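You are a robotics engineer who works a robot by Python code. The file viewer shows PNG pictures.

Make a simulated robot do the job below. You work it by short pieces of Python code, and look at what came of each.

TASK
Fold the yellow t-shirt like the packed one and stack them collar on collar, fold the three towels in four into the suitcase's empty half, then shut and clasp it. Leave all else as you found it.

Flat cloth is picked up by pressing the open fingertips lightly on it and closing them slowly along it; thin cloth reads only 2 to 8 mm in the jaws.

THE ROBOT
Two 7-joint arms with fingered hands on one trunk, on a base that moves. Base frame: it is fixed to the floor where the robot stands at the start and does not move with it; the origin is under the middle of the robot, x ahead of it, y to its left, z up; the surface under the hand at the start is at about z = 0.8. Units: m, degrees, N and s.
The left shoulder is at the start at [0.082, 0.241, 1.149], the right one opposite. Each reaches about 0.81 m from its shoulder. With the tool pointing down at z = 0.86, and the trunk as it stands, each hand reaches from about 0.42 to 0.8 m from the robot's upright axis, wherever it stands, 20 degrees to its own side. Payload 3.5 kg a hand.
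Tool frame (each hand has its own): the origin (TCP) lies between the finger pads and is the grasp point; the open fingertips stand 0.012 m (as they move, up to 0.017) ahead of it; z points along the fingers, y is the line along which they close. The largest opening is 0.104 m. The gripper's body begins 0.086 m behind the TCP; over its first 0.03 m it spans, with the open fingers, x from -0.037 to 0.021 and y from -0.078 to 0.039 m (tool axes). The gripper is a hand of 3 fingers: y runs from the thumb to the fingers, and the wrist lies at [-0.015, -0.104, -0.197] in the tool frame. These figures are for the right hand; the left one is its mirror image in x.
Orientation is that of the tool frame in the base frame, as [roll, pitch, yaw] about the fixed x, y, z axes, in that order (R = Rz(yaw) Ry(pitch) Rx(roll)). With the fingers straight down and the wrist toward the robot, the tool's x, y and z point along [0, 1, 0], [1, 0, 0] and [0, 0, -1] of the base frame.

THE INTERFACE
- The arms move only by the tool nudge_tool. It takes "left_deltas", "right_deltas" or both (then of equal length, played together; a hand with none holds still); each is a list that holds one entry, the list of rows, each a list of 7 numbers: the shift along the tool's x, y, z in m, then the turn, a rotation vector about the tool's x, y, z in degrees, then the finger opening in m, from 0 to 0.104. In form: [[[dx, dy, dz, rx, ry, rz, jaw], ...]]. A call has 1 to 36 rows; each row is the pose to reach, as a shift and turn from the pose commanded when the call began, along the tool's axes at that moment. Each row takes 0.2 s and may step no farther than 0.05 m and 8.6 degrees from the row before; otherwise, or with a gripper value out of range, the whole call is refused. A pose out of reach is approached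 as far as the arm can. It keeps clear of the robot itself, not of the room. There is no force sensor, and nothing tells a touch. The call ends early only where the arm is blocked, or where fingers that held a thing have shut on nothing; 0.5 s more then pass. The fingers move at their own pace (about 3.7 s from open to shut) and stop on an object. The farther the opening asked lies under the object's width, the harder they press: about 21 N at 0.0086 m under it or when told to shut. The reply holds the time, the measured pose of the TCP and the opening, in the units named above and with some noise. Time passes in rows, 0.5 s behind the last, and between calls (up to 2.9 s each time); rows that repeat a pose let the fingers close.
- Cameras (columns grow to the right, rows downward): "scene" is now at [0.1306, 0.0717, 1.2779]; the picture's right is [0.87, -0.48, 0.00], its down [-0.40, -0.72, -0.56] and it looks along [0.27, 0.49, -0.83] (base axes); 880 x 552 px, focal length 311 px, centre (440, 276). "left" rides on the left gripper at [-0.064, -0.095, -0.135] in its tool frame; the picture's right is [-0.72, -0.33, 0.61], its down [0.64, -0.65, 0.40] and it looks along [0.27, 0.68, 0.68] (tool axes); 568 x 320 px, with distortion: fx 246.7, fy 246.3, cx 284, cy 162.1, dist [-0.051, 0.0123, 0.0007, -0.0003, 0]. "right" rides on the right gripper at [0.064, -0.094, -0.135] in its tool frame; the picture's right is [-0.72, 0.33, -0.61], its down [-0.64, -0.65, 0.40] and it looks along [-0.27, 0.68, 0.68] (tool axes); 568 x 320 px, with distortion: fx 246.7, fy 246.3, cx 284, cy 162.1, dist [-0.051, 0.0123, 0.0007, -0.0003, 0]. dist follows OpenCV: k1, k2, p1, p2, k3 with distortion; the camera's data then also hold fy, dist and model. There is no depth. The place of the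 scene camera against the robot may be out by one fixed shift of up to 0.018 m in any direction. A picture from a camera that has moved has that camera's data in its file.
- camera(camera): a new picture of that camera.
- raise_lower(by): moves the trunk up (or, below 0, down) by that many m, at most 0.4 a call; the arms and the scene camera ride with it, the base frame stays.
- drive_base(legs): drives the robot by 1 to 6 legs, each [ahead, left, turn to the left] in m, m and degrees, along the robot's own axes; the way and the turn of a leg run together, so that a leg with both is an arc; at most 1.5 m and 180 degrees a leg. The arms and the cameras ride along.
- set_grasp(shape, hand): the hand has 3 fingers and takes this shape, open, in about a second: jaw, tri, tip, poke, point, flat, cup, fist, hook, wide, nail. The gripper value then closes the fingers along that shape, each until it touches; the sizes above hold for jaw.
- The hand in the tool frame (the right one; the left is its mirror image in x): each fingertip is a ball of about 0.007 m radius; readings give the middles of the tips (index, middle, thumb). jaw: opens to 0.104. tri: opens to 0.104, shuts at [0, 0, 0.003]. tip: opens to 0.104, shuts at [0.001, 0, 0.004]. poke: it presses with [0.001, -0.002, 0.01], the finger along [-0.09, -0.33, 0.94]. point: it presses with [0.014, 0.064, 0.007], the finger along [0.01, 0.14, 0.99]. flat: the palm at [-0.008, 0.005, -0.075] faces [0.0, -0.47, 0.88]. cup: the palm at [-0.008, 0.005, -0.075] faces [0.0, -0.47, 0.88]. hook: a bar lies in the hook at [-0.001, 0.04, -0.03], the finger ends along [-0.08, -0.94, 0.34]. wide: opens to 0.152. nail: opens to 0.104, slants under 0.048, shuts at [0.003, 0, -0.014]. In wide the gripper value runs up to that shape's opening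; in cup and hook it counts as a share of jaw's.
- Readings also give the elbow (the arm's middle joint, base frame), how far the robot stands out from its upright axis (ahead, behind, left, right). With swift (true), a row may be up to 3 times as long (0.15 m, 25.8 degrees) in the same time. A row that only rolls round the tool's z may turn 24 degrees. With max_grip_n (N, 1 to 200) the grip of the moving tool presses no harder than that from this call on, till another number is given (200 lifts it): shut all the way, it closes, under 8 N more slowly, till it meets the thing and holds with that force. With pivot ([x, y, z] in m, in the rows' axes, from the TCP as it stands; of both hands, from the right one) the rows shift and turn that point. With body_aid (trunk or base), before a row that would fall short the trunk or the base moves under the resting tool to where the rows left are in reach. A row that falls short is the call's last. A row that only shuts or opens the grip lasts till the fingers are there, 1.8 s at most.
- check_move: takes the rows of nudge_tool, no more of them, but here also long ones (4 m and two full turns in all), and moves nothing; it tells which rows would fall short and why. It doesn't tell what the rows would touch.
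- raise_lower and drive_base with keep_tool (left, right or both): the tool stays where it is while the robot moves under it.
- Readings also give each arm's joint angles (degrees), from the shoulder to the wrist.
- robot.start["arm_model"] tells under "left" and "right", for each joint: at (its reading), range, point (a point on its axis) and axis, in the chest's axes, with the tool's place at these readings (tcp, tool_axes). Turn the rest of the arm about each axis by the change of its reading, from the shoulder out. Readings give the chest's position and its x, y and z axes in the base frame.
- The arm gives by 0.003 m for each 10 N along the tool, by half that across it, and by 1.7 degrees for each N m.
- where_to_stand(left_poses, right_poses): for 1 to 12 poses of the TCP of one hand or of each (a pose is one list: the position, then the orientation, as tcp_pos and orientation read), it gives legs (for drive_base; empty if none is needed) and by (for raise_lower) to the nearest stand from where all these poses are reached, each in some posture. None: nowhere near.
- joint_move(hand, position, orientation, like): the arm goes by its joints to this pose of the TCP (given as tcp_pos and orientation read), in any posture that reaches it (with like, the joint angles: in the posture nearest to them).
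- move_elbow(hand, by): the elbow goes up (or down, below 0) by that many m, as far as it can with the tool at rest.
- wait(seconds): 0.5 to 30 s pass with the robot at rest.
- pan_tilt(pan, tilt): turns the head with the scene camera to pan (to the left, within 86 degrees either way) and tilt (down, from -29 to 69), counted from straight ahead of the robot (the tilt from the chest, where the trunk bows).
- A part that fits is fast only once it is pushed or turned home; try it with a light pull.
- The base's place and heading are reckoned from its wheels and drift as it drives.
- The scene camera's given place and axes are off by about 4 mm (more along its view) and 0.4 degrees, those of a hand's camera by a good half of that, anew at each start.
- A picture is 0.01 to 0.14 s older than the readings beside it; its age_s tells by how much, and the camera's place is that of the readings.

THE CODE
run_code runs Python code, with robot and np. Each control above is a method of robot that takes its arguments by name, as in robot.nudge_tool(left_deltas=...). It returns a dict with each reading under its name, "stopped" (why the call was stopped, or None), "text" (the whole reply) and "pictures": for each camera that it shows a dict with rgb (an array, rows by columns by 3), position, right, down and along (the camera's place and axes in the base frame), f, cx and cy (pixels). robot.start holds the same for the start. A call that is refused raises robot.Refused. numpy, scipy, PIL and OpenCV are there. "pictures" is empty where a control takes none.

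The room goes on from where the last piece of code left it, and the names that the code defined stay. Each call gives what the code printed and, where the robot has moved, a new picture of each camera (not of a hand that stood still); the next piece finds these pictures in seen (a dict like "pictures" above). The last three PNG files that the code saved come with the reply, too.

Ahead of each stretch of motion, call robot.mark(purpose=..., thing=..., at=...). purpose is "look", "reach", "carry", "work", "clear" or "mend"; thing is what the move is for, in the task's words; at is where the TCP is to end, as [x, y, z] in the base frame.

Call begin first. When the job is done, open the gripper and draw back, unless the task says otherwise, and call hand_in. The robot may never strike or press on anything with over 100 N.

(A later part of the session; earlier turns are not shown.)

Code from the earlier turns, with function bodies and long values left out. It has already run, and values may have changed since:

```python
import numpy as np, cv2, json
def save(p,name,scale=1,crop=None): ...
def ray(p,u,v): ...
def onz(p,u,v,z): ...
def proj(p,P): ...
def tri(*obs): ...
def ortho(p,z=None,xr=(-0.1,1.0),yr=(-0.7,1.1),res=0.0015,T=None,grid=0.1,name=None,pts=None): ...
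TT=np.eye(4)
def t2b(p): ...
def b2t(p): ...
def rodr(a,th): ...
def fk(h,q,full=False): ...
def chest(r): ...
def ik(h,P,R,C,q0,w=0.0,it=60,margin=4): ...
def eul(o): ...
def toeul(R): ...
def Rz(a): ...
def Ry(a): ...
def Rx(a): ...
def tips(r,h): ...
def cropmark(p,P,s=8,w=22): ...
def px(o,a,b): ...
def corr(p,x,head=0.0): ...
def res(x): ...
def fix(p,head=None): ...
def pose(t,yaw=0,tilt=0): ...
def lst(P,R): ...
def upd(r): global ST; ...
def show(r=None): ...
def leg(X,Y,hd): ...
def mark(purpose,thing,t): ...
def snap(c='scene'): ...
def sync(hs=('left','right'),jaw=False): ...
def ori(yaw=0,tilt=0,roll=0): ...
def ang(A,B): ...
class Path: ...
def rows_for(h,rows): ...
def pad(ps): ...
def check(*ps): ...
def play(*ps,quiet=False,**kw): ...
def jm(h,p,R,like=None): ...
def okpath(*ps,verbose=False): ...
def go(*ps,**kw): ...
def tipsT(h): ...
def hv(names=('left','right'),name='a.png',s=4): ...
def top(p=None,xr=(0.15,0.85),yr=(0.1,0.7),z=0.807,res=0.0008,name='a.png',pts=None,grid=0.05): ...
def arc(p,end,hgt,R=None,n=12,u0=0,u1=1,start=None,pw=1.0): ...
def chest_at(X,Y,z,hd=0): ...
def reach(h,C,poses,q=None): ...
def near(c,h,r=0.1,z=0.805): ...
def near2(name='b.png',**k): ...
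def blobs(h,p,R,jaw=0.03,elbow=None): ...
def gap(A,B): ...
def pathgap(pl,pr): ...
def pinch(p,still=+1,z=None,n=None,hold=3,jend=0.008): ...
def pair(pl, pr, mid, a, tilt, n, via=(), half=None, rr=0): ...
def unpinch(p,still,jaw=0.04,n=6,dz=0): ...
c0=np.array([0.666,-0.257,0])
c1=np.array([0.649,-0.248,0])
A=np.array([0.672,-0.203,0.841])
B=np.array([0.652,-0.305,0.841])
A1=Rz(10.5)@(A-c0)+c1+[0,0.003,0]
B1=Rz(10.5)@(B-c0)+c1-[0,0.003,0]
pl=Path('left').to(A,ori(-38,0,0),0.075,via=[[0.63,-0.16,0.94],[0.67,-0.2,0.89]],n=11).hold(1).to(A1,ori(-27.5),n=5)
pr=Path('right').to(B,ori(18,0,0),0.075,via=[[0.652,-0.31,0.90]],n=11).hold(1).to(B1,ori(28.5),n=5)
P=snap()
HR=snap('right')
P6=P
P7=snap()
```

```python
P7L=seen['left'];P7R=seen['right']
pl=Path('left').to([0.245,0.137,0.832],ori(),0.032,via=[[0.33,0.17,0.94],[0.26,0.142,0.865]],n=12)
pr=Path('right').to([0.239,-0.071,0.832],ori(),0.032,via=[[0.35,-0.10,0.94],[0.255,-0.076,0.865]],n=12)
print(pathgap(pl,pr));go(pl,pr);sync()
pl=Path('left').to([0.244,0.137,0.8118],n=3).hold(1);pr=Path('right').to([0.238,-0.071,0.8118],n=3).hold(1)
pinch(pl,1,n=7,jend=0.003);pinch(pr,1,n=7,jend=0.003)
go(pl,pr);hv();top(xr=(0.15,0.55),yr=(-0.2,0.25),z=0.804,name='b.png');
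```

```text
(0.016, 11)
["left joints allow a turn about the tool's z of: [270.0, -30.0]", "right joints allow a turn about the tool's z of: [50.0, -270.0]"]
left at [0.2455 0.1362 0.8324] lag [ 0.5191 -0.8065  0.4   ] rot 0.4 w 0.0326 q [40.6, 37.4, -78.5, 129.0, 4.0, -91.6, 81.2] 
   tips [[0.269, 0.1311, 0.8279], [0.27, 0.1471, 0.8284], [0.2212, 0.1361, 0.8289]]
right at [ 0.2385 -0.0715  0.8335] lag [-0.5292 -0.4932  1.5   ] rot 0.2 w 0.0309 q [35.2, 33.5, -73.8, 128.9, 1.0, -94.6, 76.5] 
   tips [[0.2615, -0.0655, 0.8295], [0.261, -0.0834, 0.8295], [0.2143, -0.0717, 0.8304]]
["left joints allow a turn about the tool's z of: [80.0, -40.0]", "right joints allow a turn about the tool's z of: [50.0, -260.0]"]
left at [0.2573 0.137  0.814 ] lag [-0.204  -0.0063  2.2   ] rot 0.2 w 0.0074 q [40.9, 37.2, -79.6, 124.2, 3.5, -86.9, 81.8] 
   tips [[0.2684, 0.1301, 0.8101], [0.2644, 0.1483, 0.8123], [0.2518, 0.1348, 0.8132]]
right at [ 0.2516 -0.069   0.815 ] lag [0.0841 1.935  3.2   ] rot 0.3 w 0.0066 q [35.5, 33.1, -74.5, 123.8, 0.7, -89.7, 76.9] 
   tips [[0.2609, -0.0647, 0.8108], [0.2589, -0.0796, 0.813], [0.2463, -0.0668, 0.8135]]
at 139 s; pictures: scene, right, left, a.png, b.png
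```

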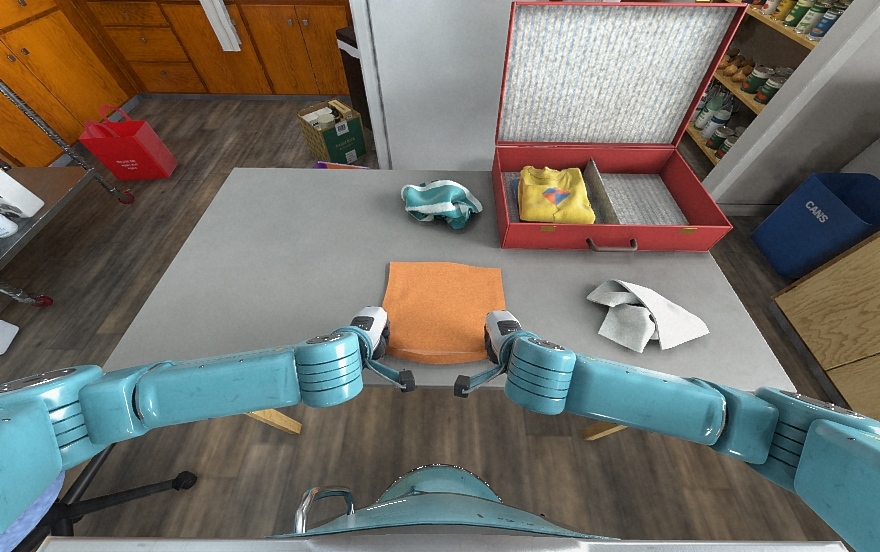

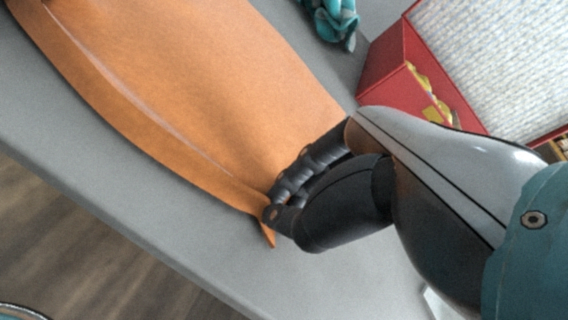

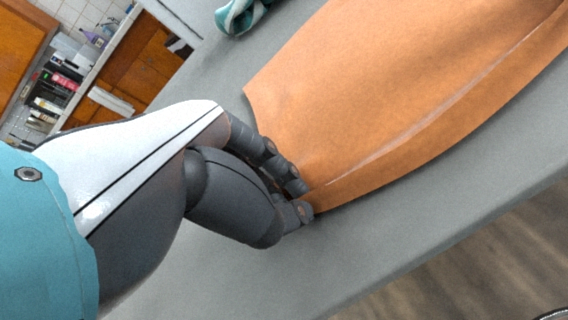

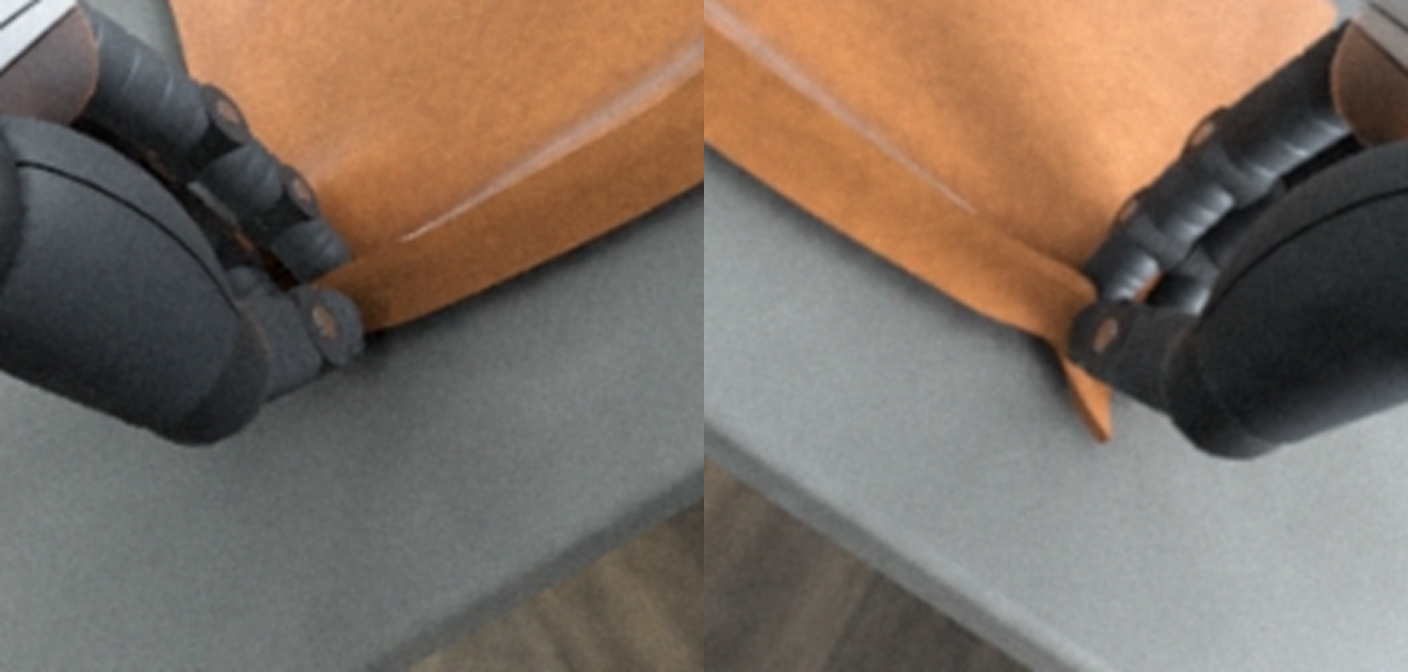

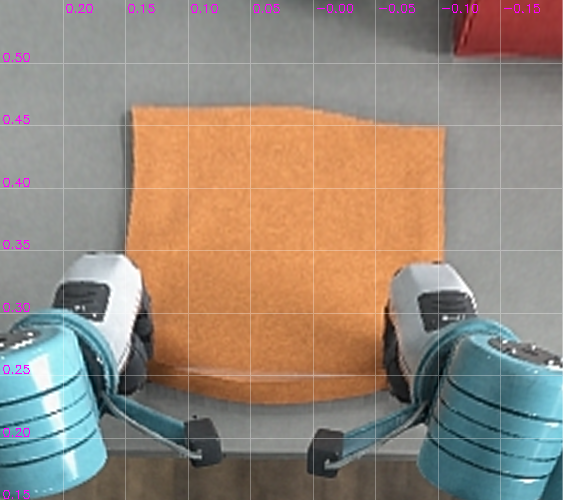

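```python
EL,ER=[0.410,0.125,0.826],[0.388,-0.081,0.826]
mark('work','orange towel: first fold',EL)
pl=arc(Path('left'),EL,0.06,ori(-10,-20),n=12);pr=arc(Path('right'),ER,0.06,ori(4,-20),n=12);print(pathgap(pl,pr))
go(pl,pr);top(xr=(0.15,0.55),yr=(-0.2,0.25),z=0.804,name='b.png');hv()
```

```text
(0.017, 0)
["left joints allow a turn about the tool's z of: [70.0, -70.0]", "right joints allow a turn about the tool's z of: [80.0, -90.0]"]
left at [0.4099 0.1251 0.8255] lag [-0.1447  0.1314 -0.5   ] rot 0.3 w 0.005 q [60.8, 19.8, -68.0, 76.3, 45.0, -76.5, 41.3] 
   tips [[0.4181, 0.1205, 0.8186], [0.4162, 0.1344, 0.8219], [0.4042, 0.1265, 0.8262]]
right at [ 0.388  -0.0807  0.8264] lag [-0.0471  0.3231  0.4   ] rot 0.4 w 0.0029 q [53.6, 21.5, -60.3, 84.8, 37.5, -83.2, 47.2] 
   tips [[0.3935, -0.0719, 0.8197], [0.3916, -0.0914, 0.8227], [0.3835, -0.0778, 0.827]]
at 142 s; pictures: scene, right, left, b.png, a.png
```

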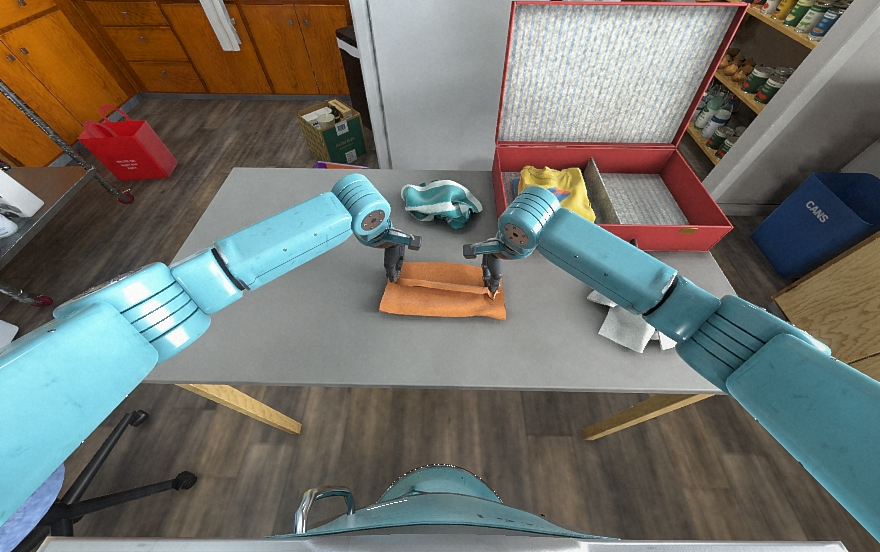

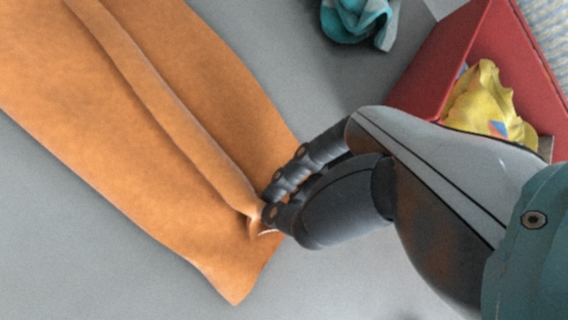

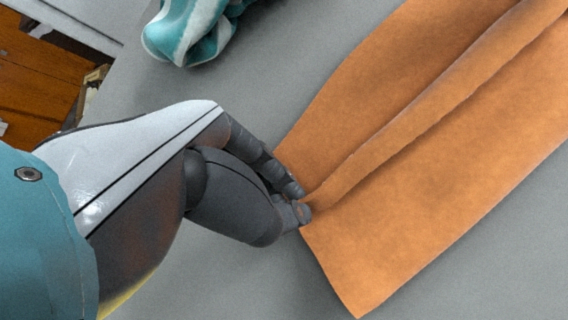

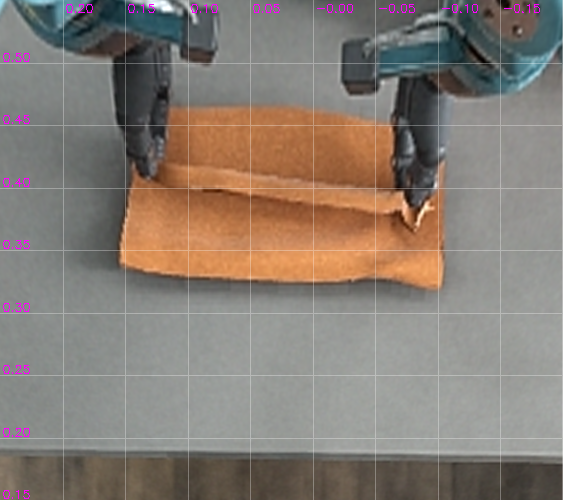

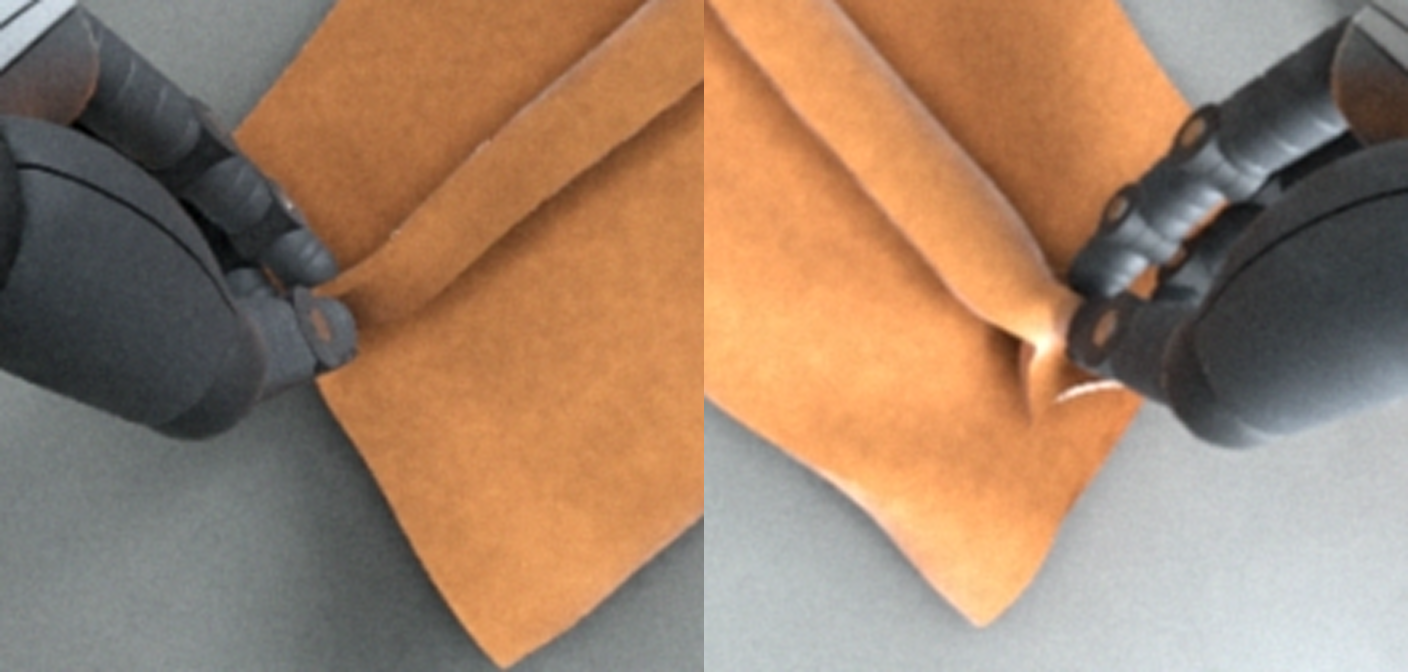

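```python
def release_fold(p,yaw,d=0.006,sweep=0.06,zs=0.8225,tilt0=-20):
    # forward fold (toward the fingers' side): open, brush on with the trailing thumb
    p.by([d,0,0],n=1);p0=p.last[0]
    for i,j in enumerate([0.014,0.02,0.026,0.032,0.036]):
        u=(i+1)/5;q=p0+[0.022*u,0,0];q[2]=p0[2]+(zs-p0[2])*u;p.add(q,ori(yaw,tilt0*(1-u)+2*u),j)
    return p.by([sweep,0,0.001],n=5,ease=False)
mark('clear','orange towel',[0.46,0.2,0.9])
pl=release_fold(Path('left'),-12);pr=release_fold(Path('right'),10)
pl.to([0.46,0.25,0.92],ori(-15,0),0.04,via=[pl.last[0]+[0.005,0.01,0.035]],n=7)
pr.to([0.42,-0.12,0.90],ori(60,0),0.05,via=[pr.last[0]+[-0.002,-0.003,0.035]],n=9)
print(pathgap(pl,pr));go(pl,pr);top(xr=(0.15,0.55),yr=(-0.2,0.25),z=0.808,name='b.png',res=0.0005);
```

```text
(0.028, 0)
["left joints allow a turn about the tool's z of: [90.0, -130.0]", "right joints allow a turn about the tool's z of: [190.0, -80.0]"]
left at [0.4603 0.2494 0.9199] lag [ 0.2601 -0.5789 -0.1   ] rot 0.1 w 0.0402 q [62.7, 45.0, -62.6, 94.6, 48.2, -61.5, 32.4] 
   tips [[0.4848, 0.2355, 0.9159], [0.4888, 0.253, 0.9161], [0.4332, 0.2568, 0.9169]]
right at [ 0.4204 -0.1209  0.9001] lag [ 0.363  -0.9191  0.1   ] rot 0.5 w 0.048 q [61.8, 39.4, -62.6, 88.0, 77.1, -57.3, -21.9] 
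   tips [[0.4318, -0.0895, 0.8963], [0.446, -0.0993, 0.8963], [0.4034, -0.1493, 0.8978]]
at 147 s; pictures: scene, right, left, b.png
```

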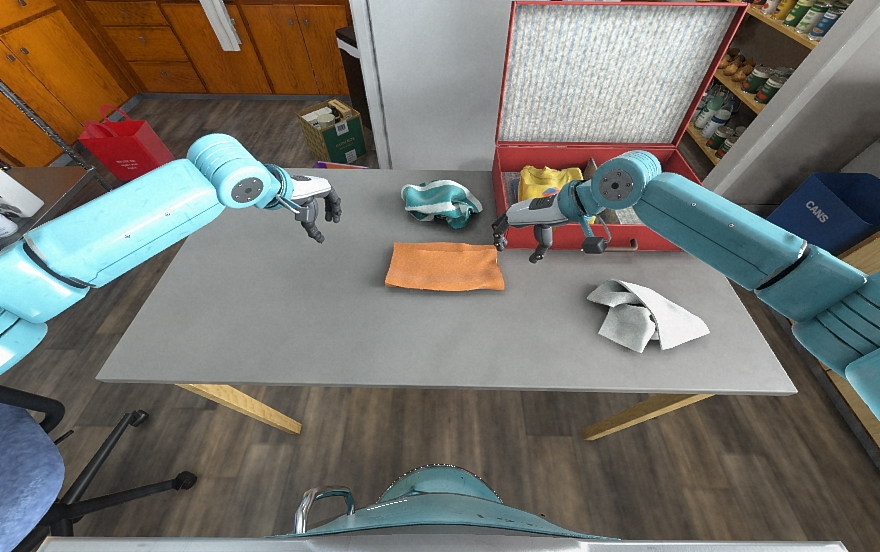

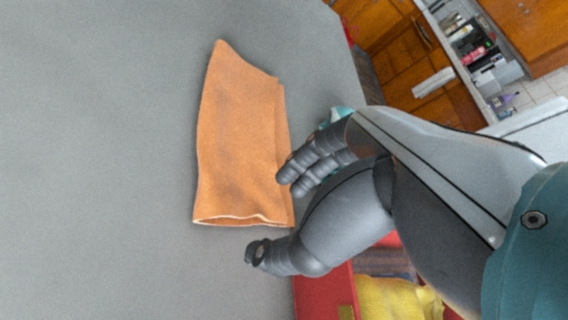

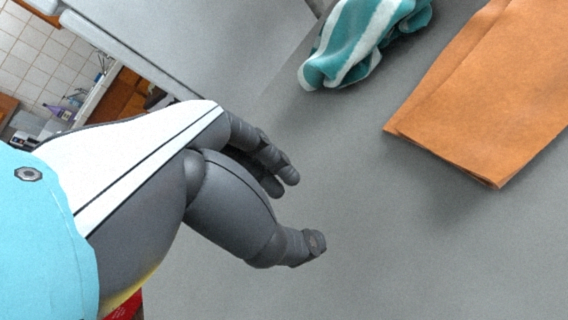

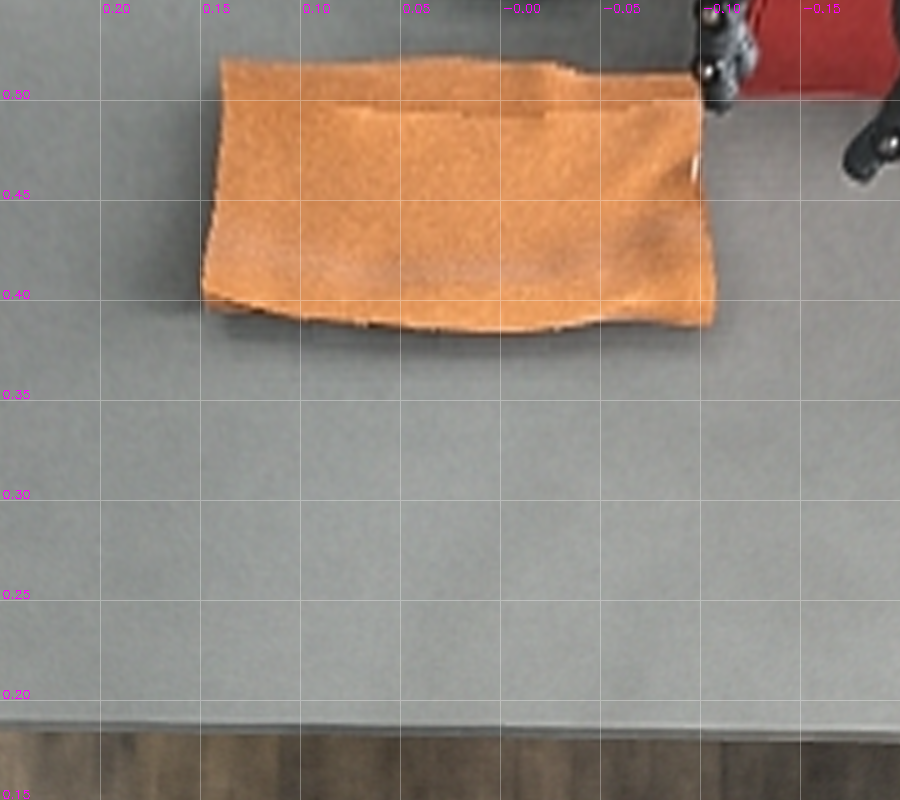

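```python
mark('reach','orange towel middle',[0.455,0.021,0.8125])
pr=Path('right').to([0.455,0.021,0.84],ori(89,0),0.05,via=[[0.445,-0.02,0.875]],n=7);go(pr);sync(['right'])
pr=Path('right').to([0.455,0.021,0.8125],n=4).hold(1);pinch(pr,0,n=9)
go(pr);hv(['right']);top(xr=(0.3,0.6),yr=(-0.15,0.2),z=0.808,name='b.png',res=0.0005);
```

```text
["right joints allow a turn about the tool's z of: [140.0, 0.0]"]
right at [0.4557 0.0207 0.8402] lag [ 0.7429 -0.3491  0.2   ] rot 0.4 w 0.048 q [69.5, 0.0, -62.3, 30.8, 89.3, -64.9, -73.0] 
   tips [[0.4505, 0.0537, 0.8363], [0.4677, 0.052, 0.8363], [0.4547, -0.0124, 0.838]]
["right joints allow a turn about the tool's z of: [0.0, 0.0]"]
right at [0.455  0.0233 0.8164] lag [0.0423 2.3415 3.9   ] rot 0.4 w 0.0139 q [72.6, -8.8, -72.1, 9.2, 105.2, -62.2, -87.2] 
   tips [[0.4489, 0.0349, 0.8131], [0.4659, 0.0374, 0.8136], [0.4527, 0.0164, 0.8163]]
at 153 s; pictures: scene, right, a.png, b.png
```

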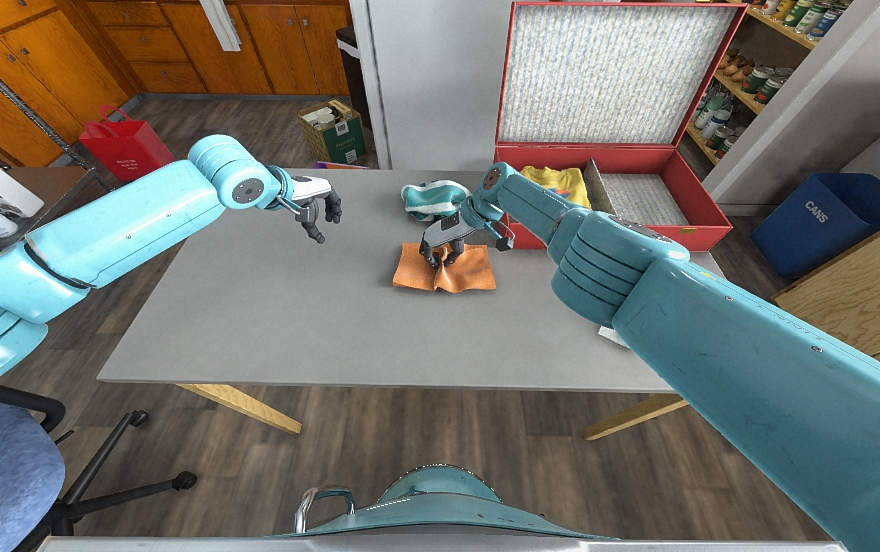

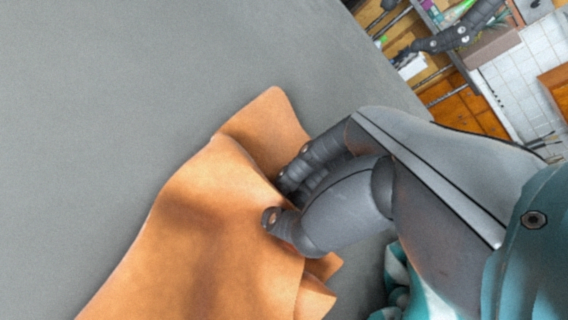

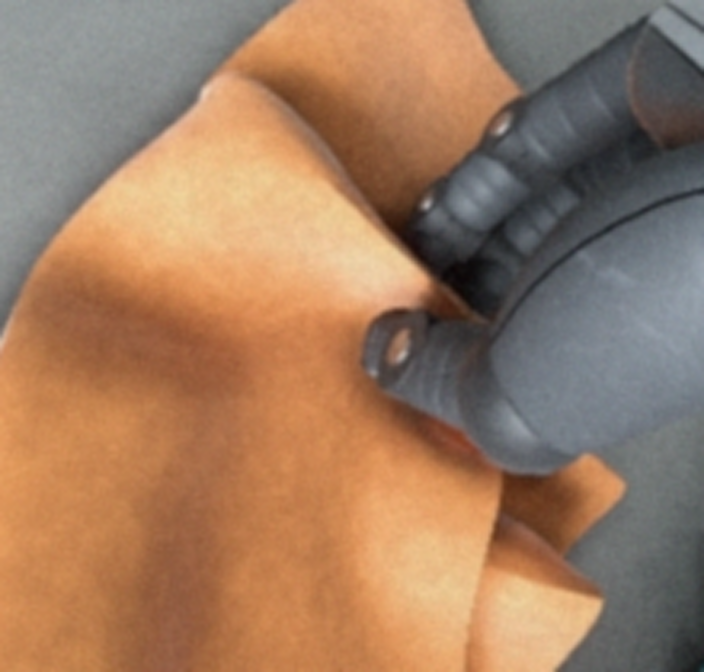

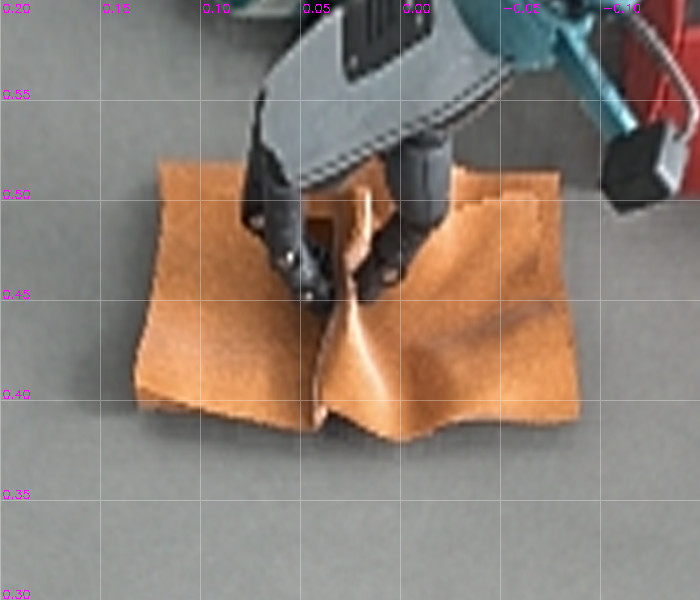

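```python
mark('carry','orange towel',[0.60,-0.47,0.84])
pr=Path('right').to([0.45,0.018,0.93],ori(86,0),n=6,ease=False).to([0.47,-0.20,1.03],ori(0,10),via=[[0.45,-0.02,1.0]],n=15)
go(pr);P=snap();
```

```text
["right joints allow a turn about the tool's z of: [150.0, -140.0]"]
right at [ 0.4688 -0.2002  1.0305] lag [-1.1535 -0.1974  0.5   ] rot 0.6 w 0.0067 q [82.4, 49.8, -75.7, 107.2, 42.5, -70.9, 60.9] 
   tips [[0.4776, -0.1942, 1.0287], [0.4835, -0.2116, 1.028], [0.462, -0.2056, 1.0286]]
at 157 s; pictures: scene, right
```

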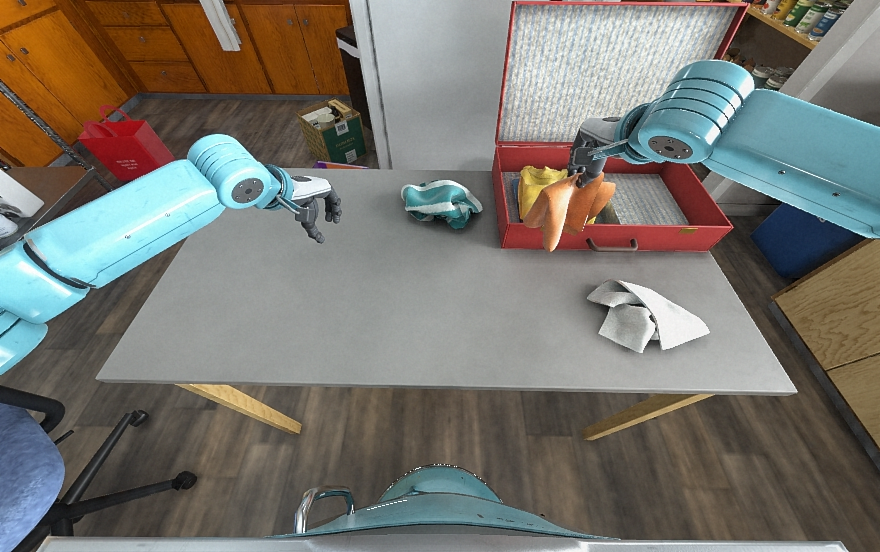

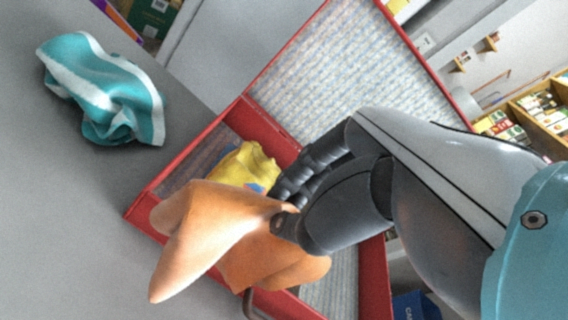

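```python
save(P,'a.png',7,(505,140,635,265));HR=snap('right');save(HR,'b.png',5,(135,150,350,320))
for o in [[(P,552,251),(HR,151,302)],[(P,527,224),(HR,152,222)],[(P,614,187),(HR,328,262)]]:
    X,e=tri(*o);print(b2t(X),np.round(e,4))
```

```text
[ 0.4216 -0.1886  0.8952] [0.0008 0.0008]
[ 0.4707 -0.1441  0.918 ] [0.0014 0.0014]
[ 0.4846 -0.2837  1.0018] [0.0025 0.0025]
at 159 s; pictures: a.png, b.png
```

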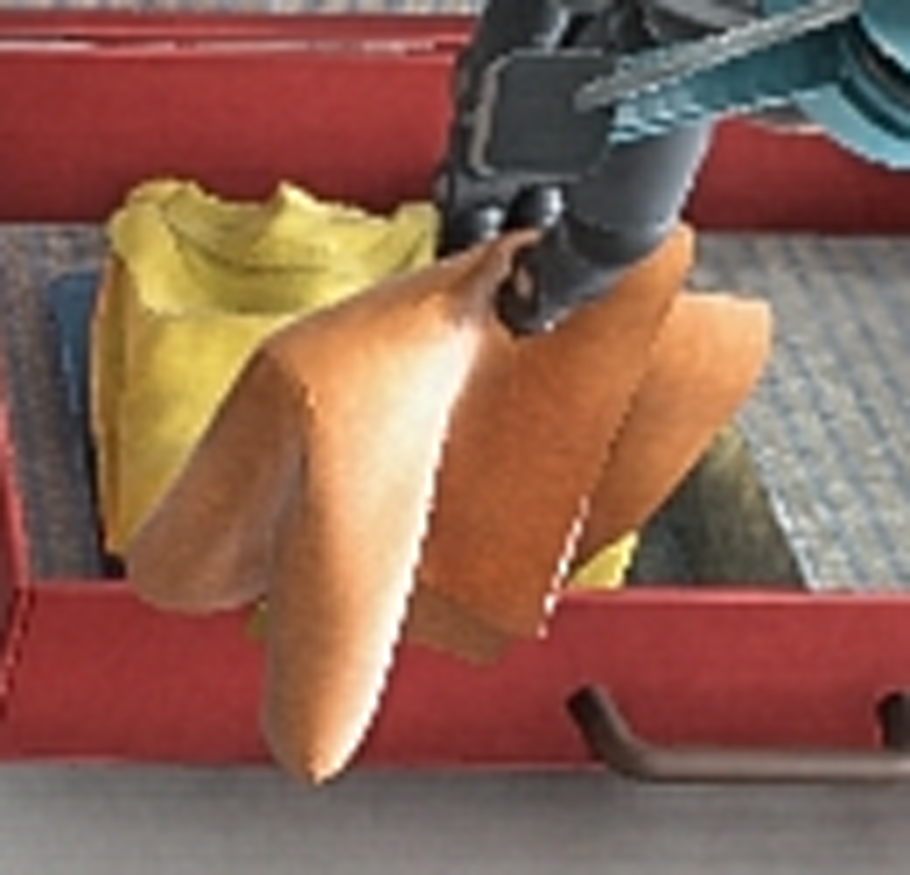

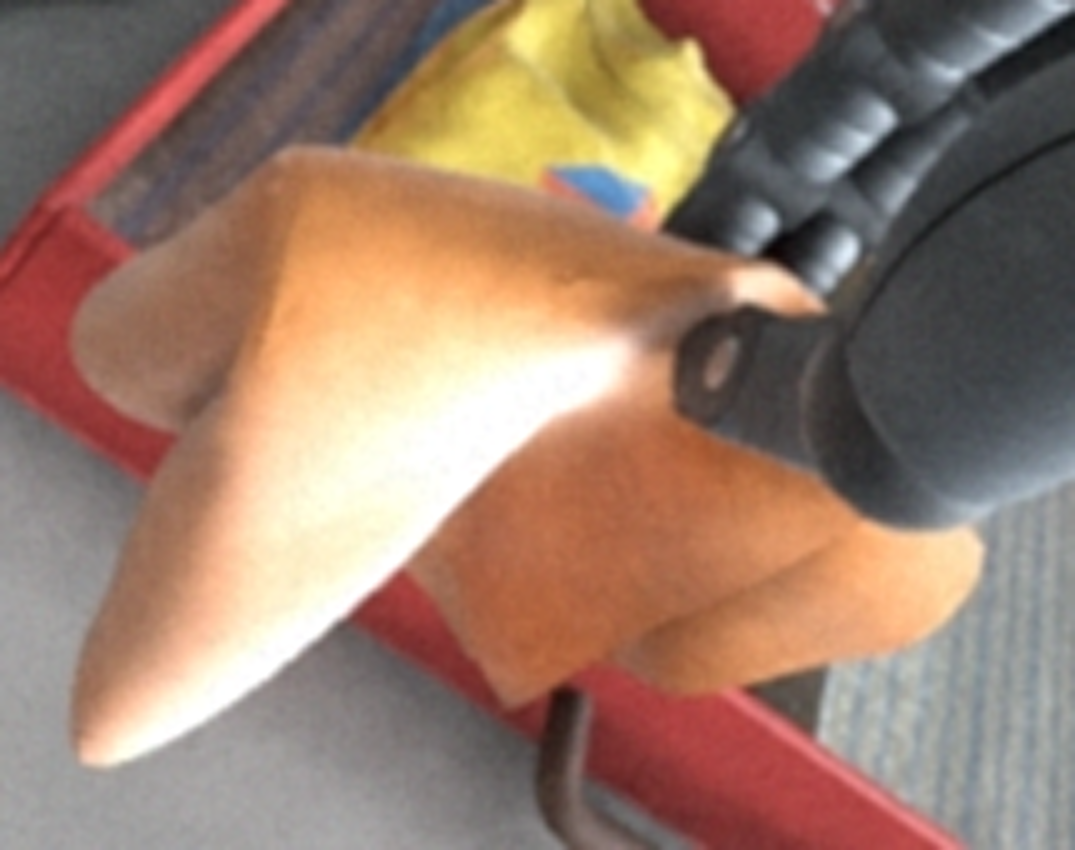

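```python
upd(robot.drive_base(legs=[leg(-0.117,-0.235,0)]));upd(robot.drive_base(legs=[leg(-0.003,-0.235,0)],keep_tool='both'));show();sync()
P=snap();ortho(P,z=0.884,xr=(0.35,0.85),yr=(-0.65,-0.05),res=0.0007,T=TT,grid=0.05,name='a.png');
pr=Path('right').to([0.50,-0.462,0.965],ori(0,0),via=[[0.468,-0.462,1.0]],n=4).to([0.62,-0.462,0.915],ori(0,-12),n=7,ease=False)
go(pr);save(snap(),'b.png',4,(450,110,700,300))
```

```text
left t [ 0.4616 -0.0099  0.9197] o [179.8, 0.0, 98.2] w 0.0402 q [53.0, 57.9, -61.2, 121.6, 40.5, -66.1, 46.9]
right t [ 0.4687 -0.4589  1.0301] o [170.2, 0.1, 112.8] w 0.0067 q [77.6, 62.1, -73.6, 134.2, 39.2, -80.7, 72.7]
t= 164.0 base [-0.0084 -0.2338] 23.6 chest [ 0.0317 -0.2333  1.2291] pitch 6.3 [-0.323, 0.431] [0.54, 0.24, 0.55, 0.56]
["right joints allow a turn about the tool's z of: [70.0, -50.0]"]
right at [ 0.6202 -0.4621  0.9155] lag [ 0.2341 -0.0906  0.5   ] rot 0.2 w 0.0059 q [78.1, 32.4, -76.3, 67.5, 59.5, -67.0, 37.2] 
   tips [[0.6274, -0.4573, 0.9109], [0.6312, -0.4729, 0.9082], [0.612, -0.4686, 0.9161]]
at 168 s; pictures: scene, right, left, a.png, b.png
```

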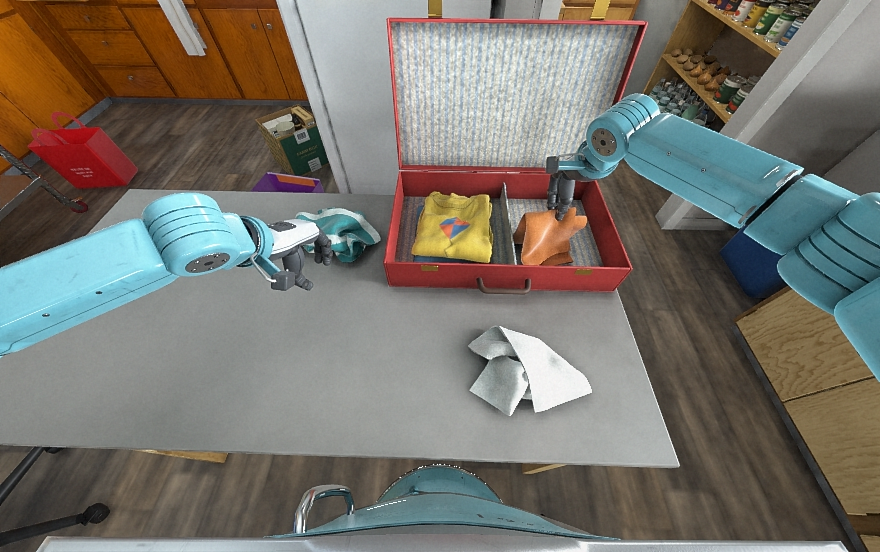

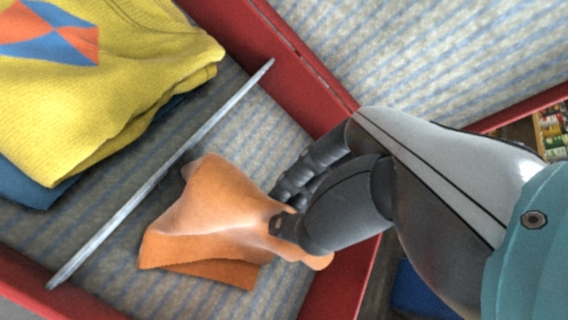

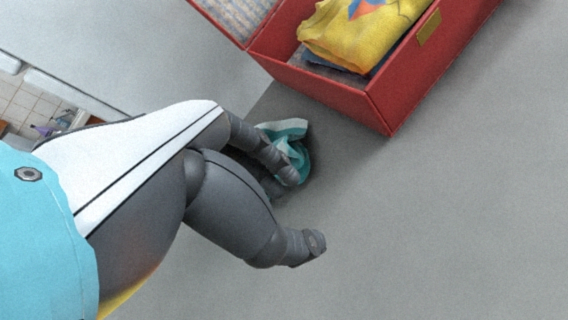

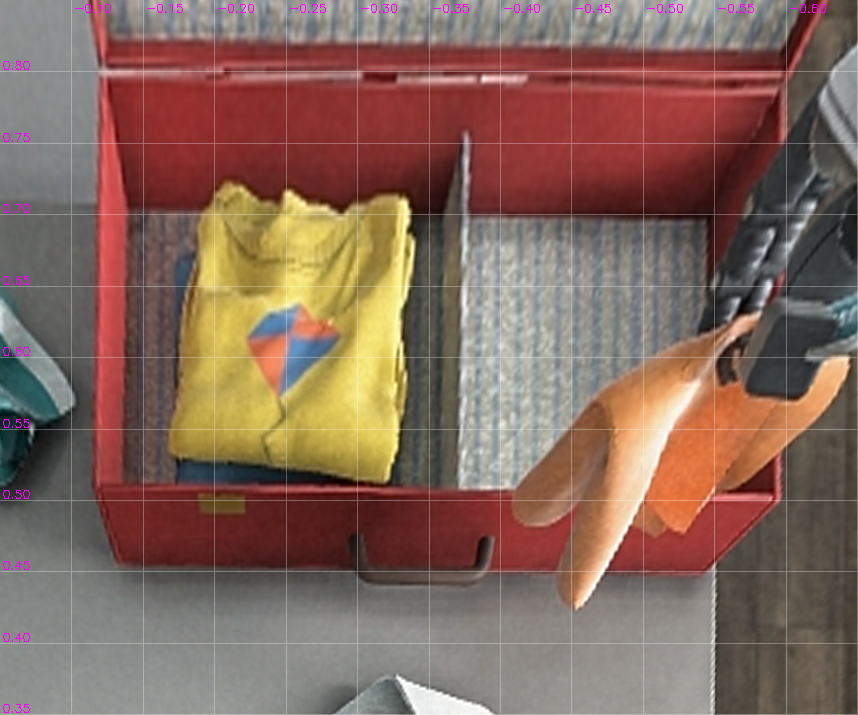

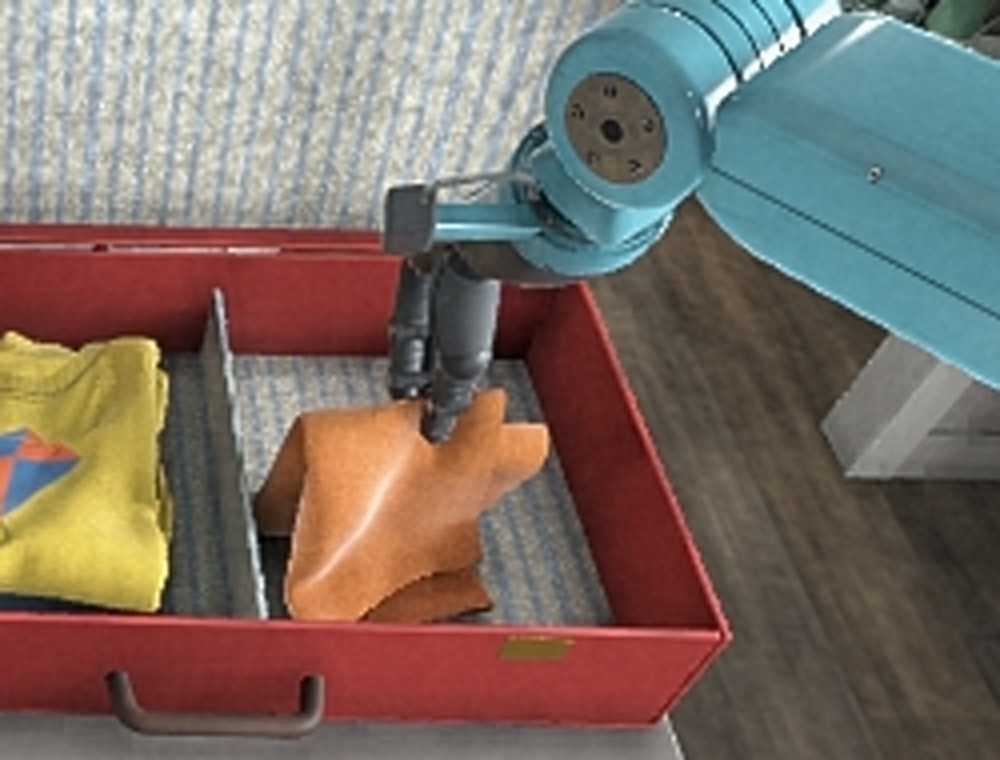

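```python
pr=Path('right').to([0.688,-0.474,0.842],ori(0,-18),via=[[0.665,-0.47,0.875]],n=7)
p0=pr.last[0]
for i,j in enumerate([0.016,0.024,0.03,0.036]): pr.add(p0+[0.003*(i+1),0,0.002*(i+1)],ori(0,-18+2*(i+1)),j)
pr.to([0.62,-0.54,0.97],ori(25,0),via=[[0.70,-0.478,0.885]],n=7)
go(pr);P=snap();save(P,'b.png',6,(490,160,650,300));save(snap('right'),'a.png',3,(0,0,330,320))
```

```text
18 rows: right hand would fall short: row 5, 6, 7, 8, 9, 10, 11, 12, 13 (row 5: the arm is stretched; short by 0.013 m and 1.0 degrees; another posture of the arm reaches the last pose; with body_aid the robot looks for a place from which the rows are in reach)
Traceback (most recent call last):
  File "code61", line 6, in <module>
    go(pr);P=snap();save(P,'b.png',6,(490,160,650,300));save(snap('right'),'a.png',3,(0,0,330,320))
    ~~^^^^
  File "code16", line 10, in go
    if not okpath(*ps): raise RuntimeError('not played')
                        ^^^^^^^^^^^^^^^^^^^^^^^^^^^^^^^^
RuntimeError: not played
at 168 s; pictures: scene
```

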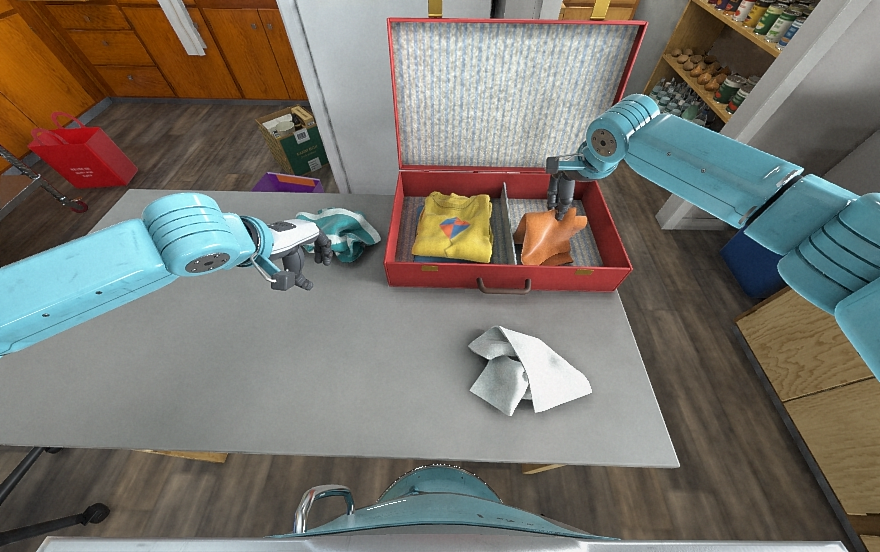

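```python
upd(robot.raise_lower(by=-0.08,keep_tool='both'));sync()
def lay_end(X,Y,Z,tilt=-20,out=True):
    pr=Path('right');p=pr.last[0]
    pr.to([X,Y,Z],ori(0,tilt),via=[[X-0.3*(X-p[0]),Y,Z+0.45*(p[2]-Z)]],n=7)
    p0=pr.last[0]
    for i,j in enumerate([0.016,0.024,0.03,0.036]): pr.add(p0+[0.003*(i+1),0,0.002*(i+1)],ori(0,tilt+3*(i+1)),j)
    if out: pr.to([0.62,-0.55,0.98],ori(25,0),via=[[X+0.012,Y-0.004,Z+0.045]],n=7)
    return pr
go(lay_end(0.69,-0.474,0.84));P=snap();save(P,'b.png',6,(490,140,690,290));save(snap('right'),'a.png',3,(0,0,330,320))
```

```text
18 rows: right hand would fall short: row 7 (row 7: the arm is stretched; short by 0.004 m and 0.0 degrees; another posture of the arm reaches the last pose; with body_aid the robot looks for a place from which the rows are in reach)
Traceback (most recent call last):
  File "code62", line 10, in <module>
    go(lay_end(0.69,-0.474,0.84));P=snap();save(P,'b.png',6,(490,140,690,290));save(snap('right'),'a.png',3,(0,0,330,320))
    ~~^^^^^^^^^^^^^^^^^^^^^^^^^^^
  File "code16", line 10, in go
    if not okpath(*ps): raise RuntimeError('not played')
                        ^^^^^^^^^^^^^^^^^^^^^^^^^^^^^^^^
RuntimeError: not played
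at 170 s; pictures: scene
```

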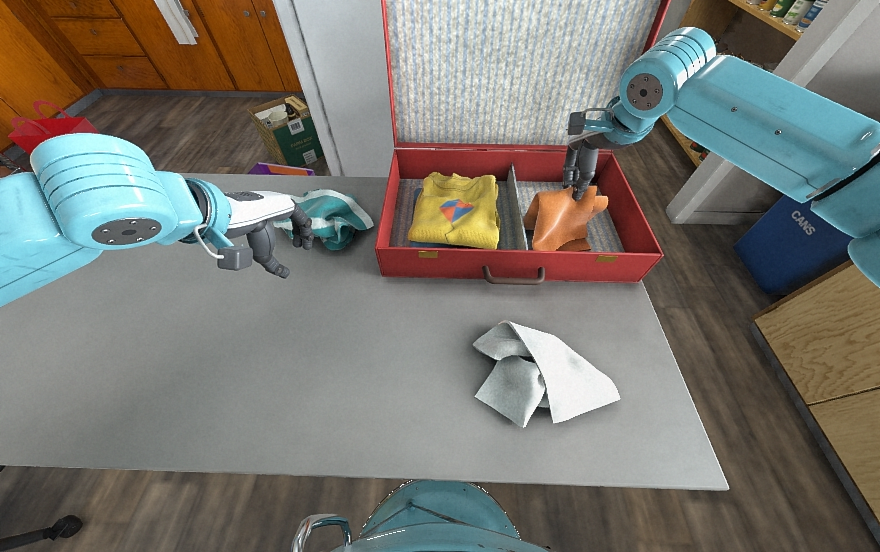

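```python
go(lay_end(0.685,-0.474,0.84,-15));P=snap();save(P,'b.png',6,(490,140,690,290));save(snap('right'),'a.png',3,(0,0,330,320))
```

```text
["right joints allow a turn about the tool's z of: [140.0, -60.0]"]
right at [ 0.6195 -0.5497  0.9795] lag [-0.5079  0.2741 -0.5   ] rot 0.2 w 0.0358 q [87.8, 54.5, -65.0, 83.0, 79.8, -66.6, 1.3] 
   tips [[0.6388, -0.534, 0.9758], [0.6469, -0.5495, 0.9758], [0.5967, -0.5606, 0.9763]]
at 174 s; pictures: scene, right, b.png, a.png
```

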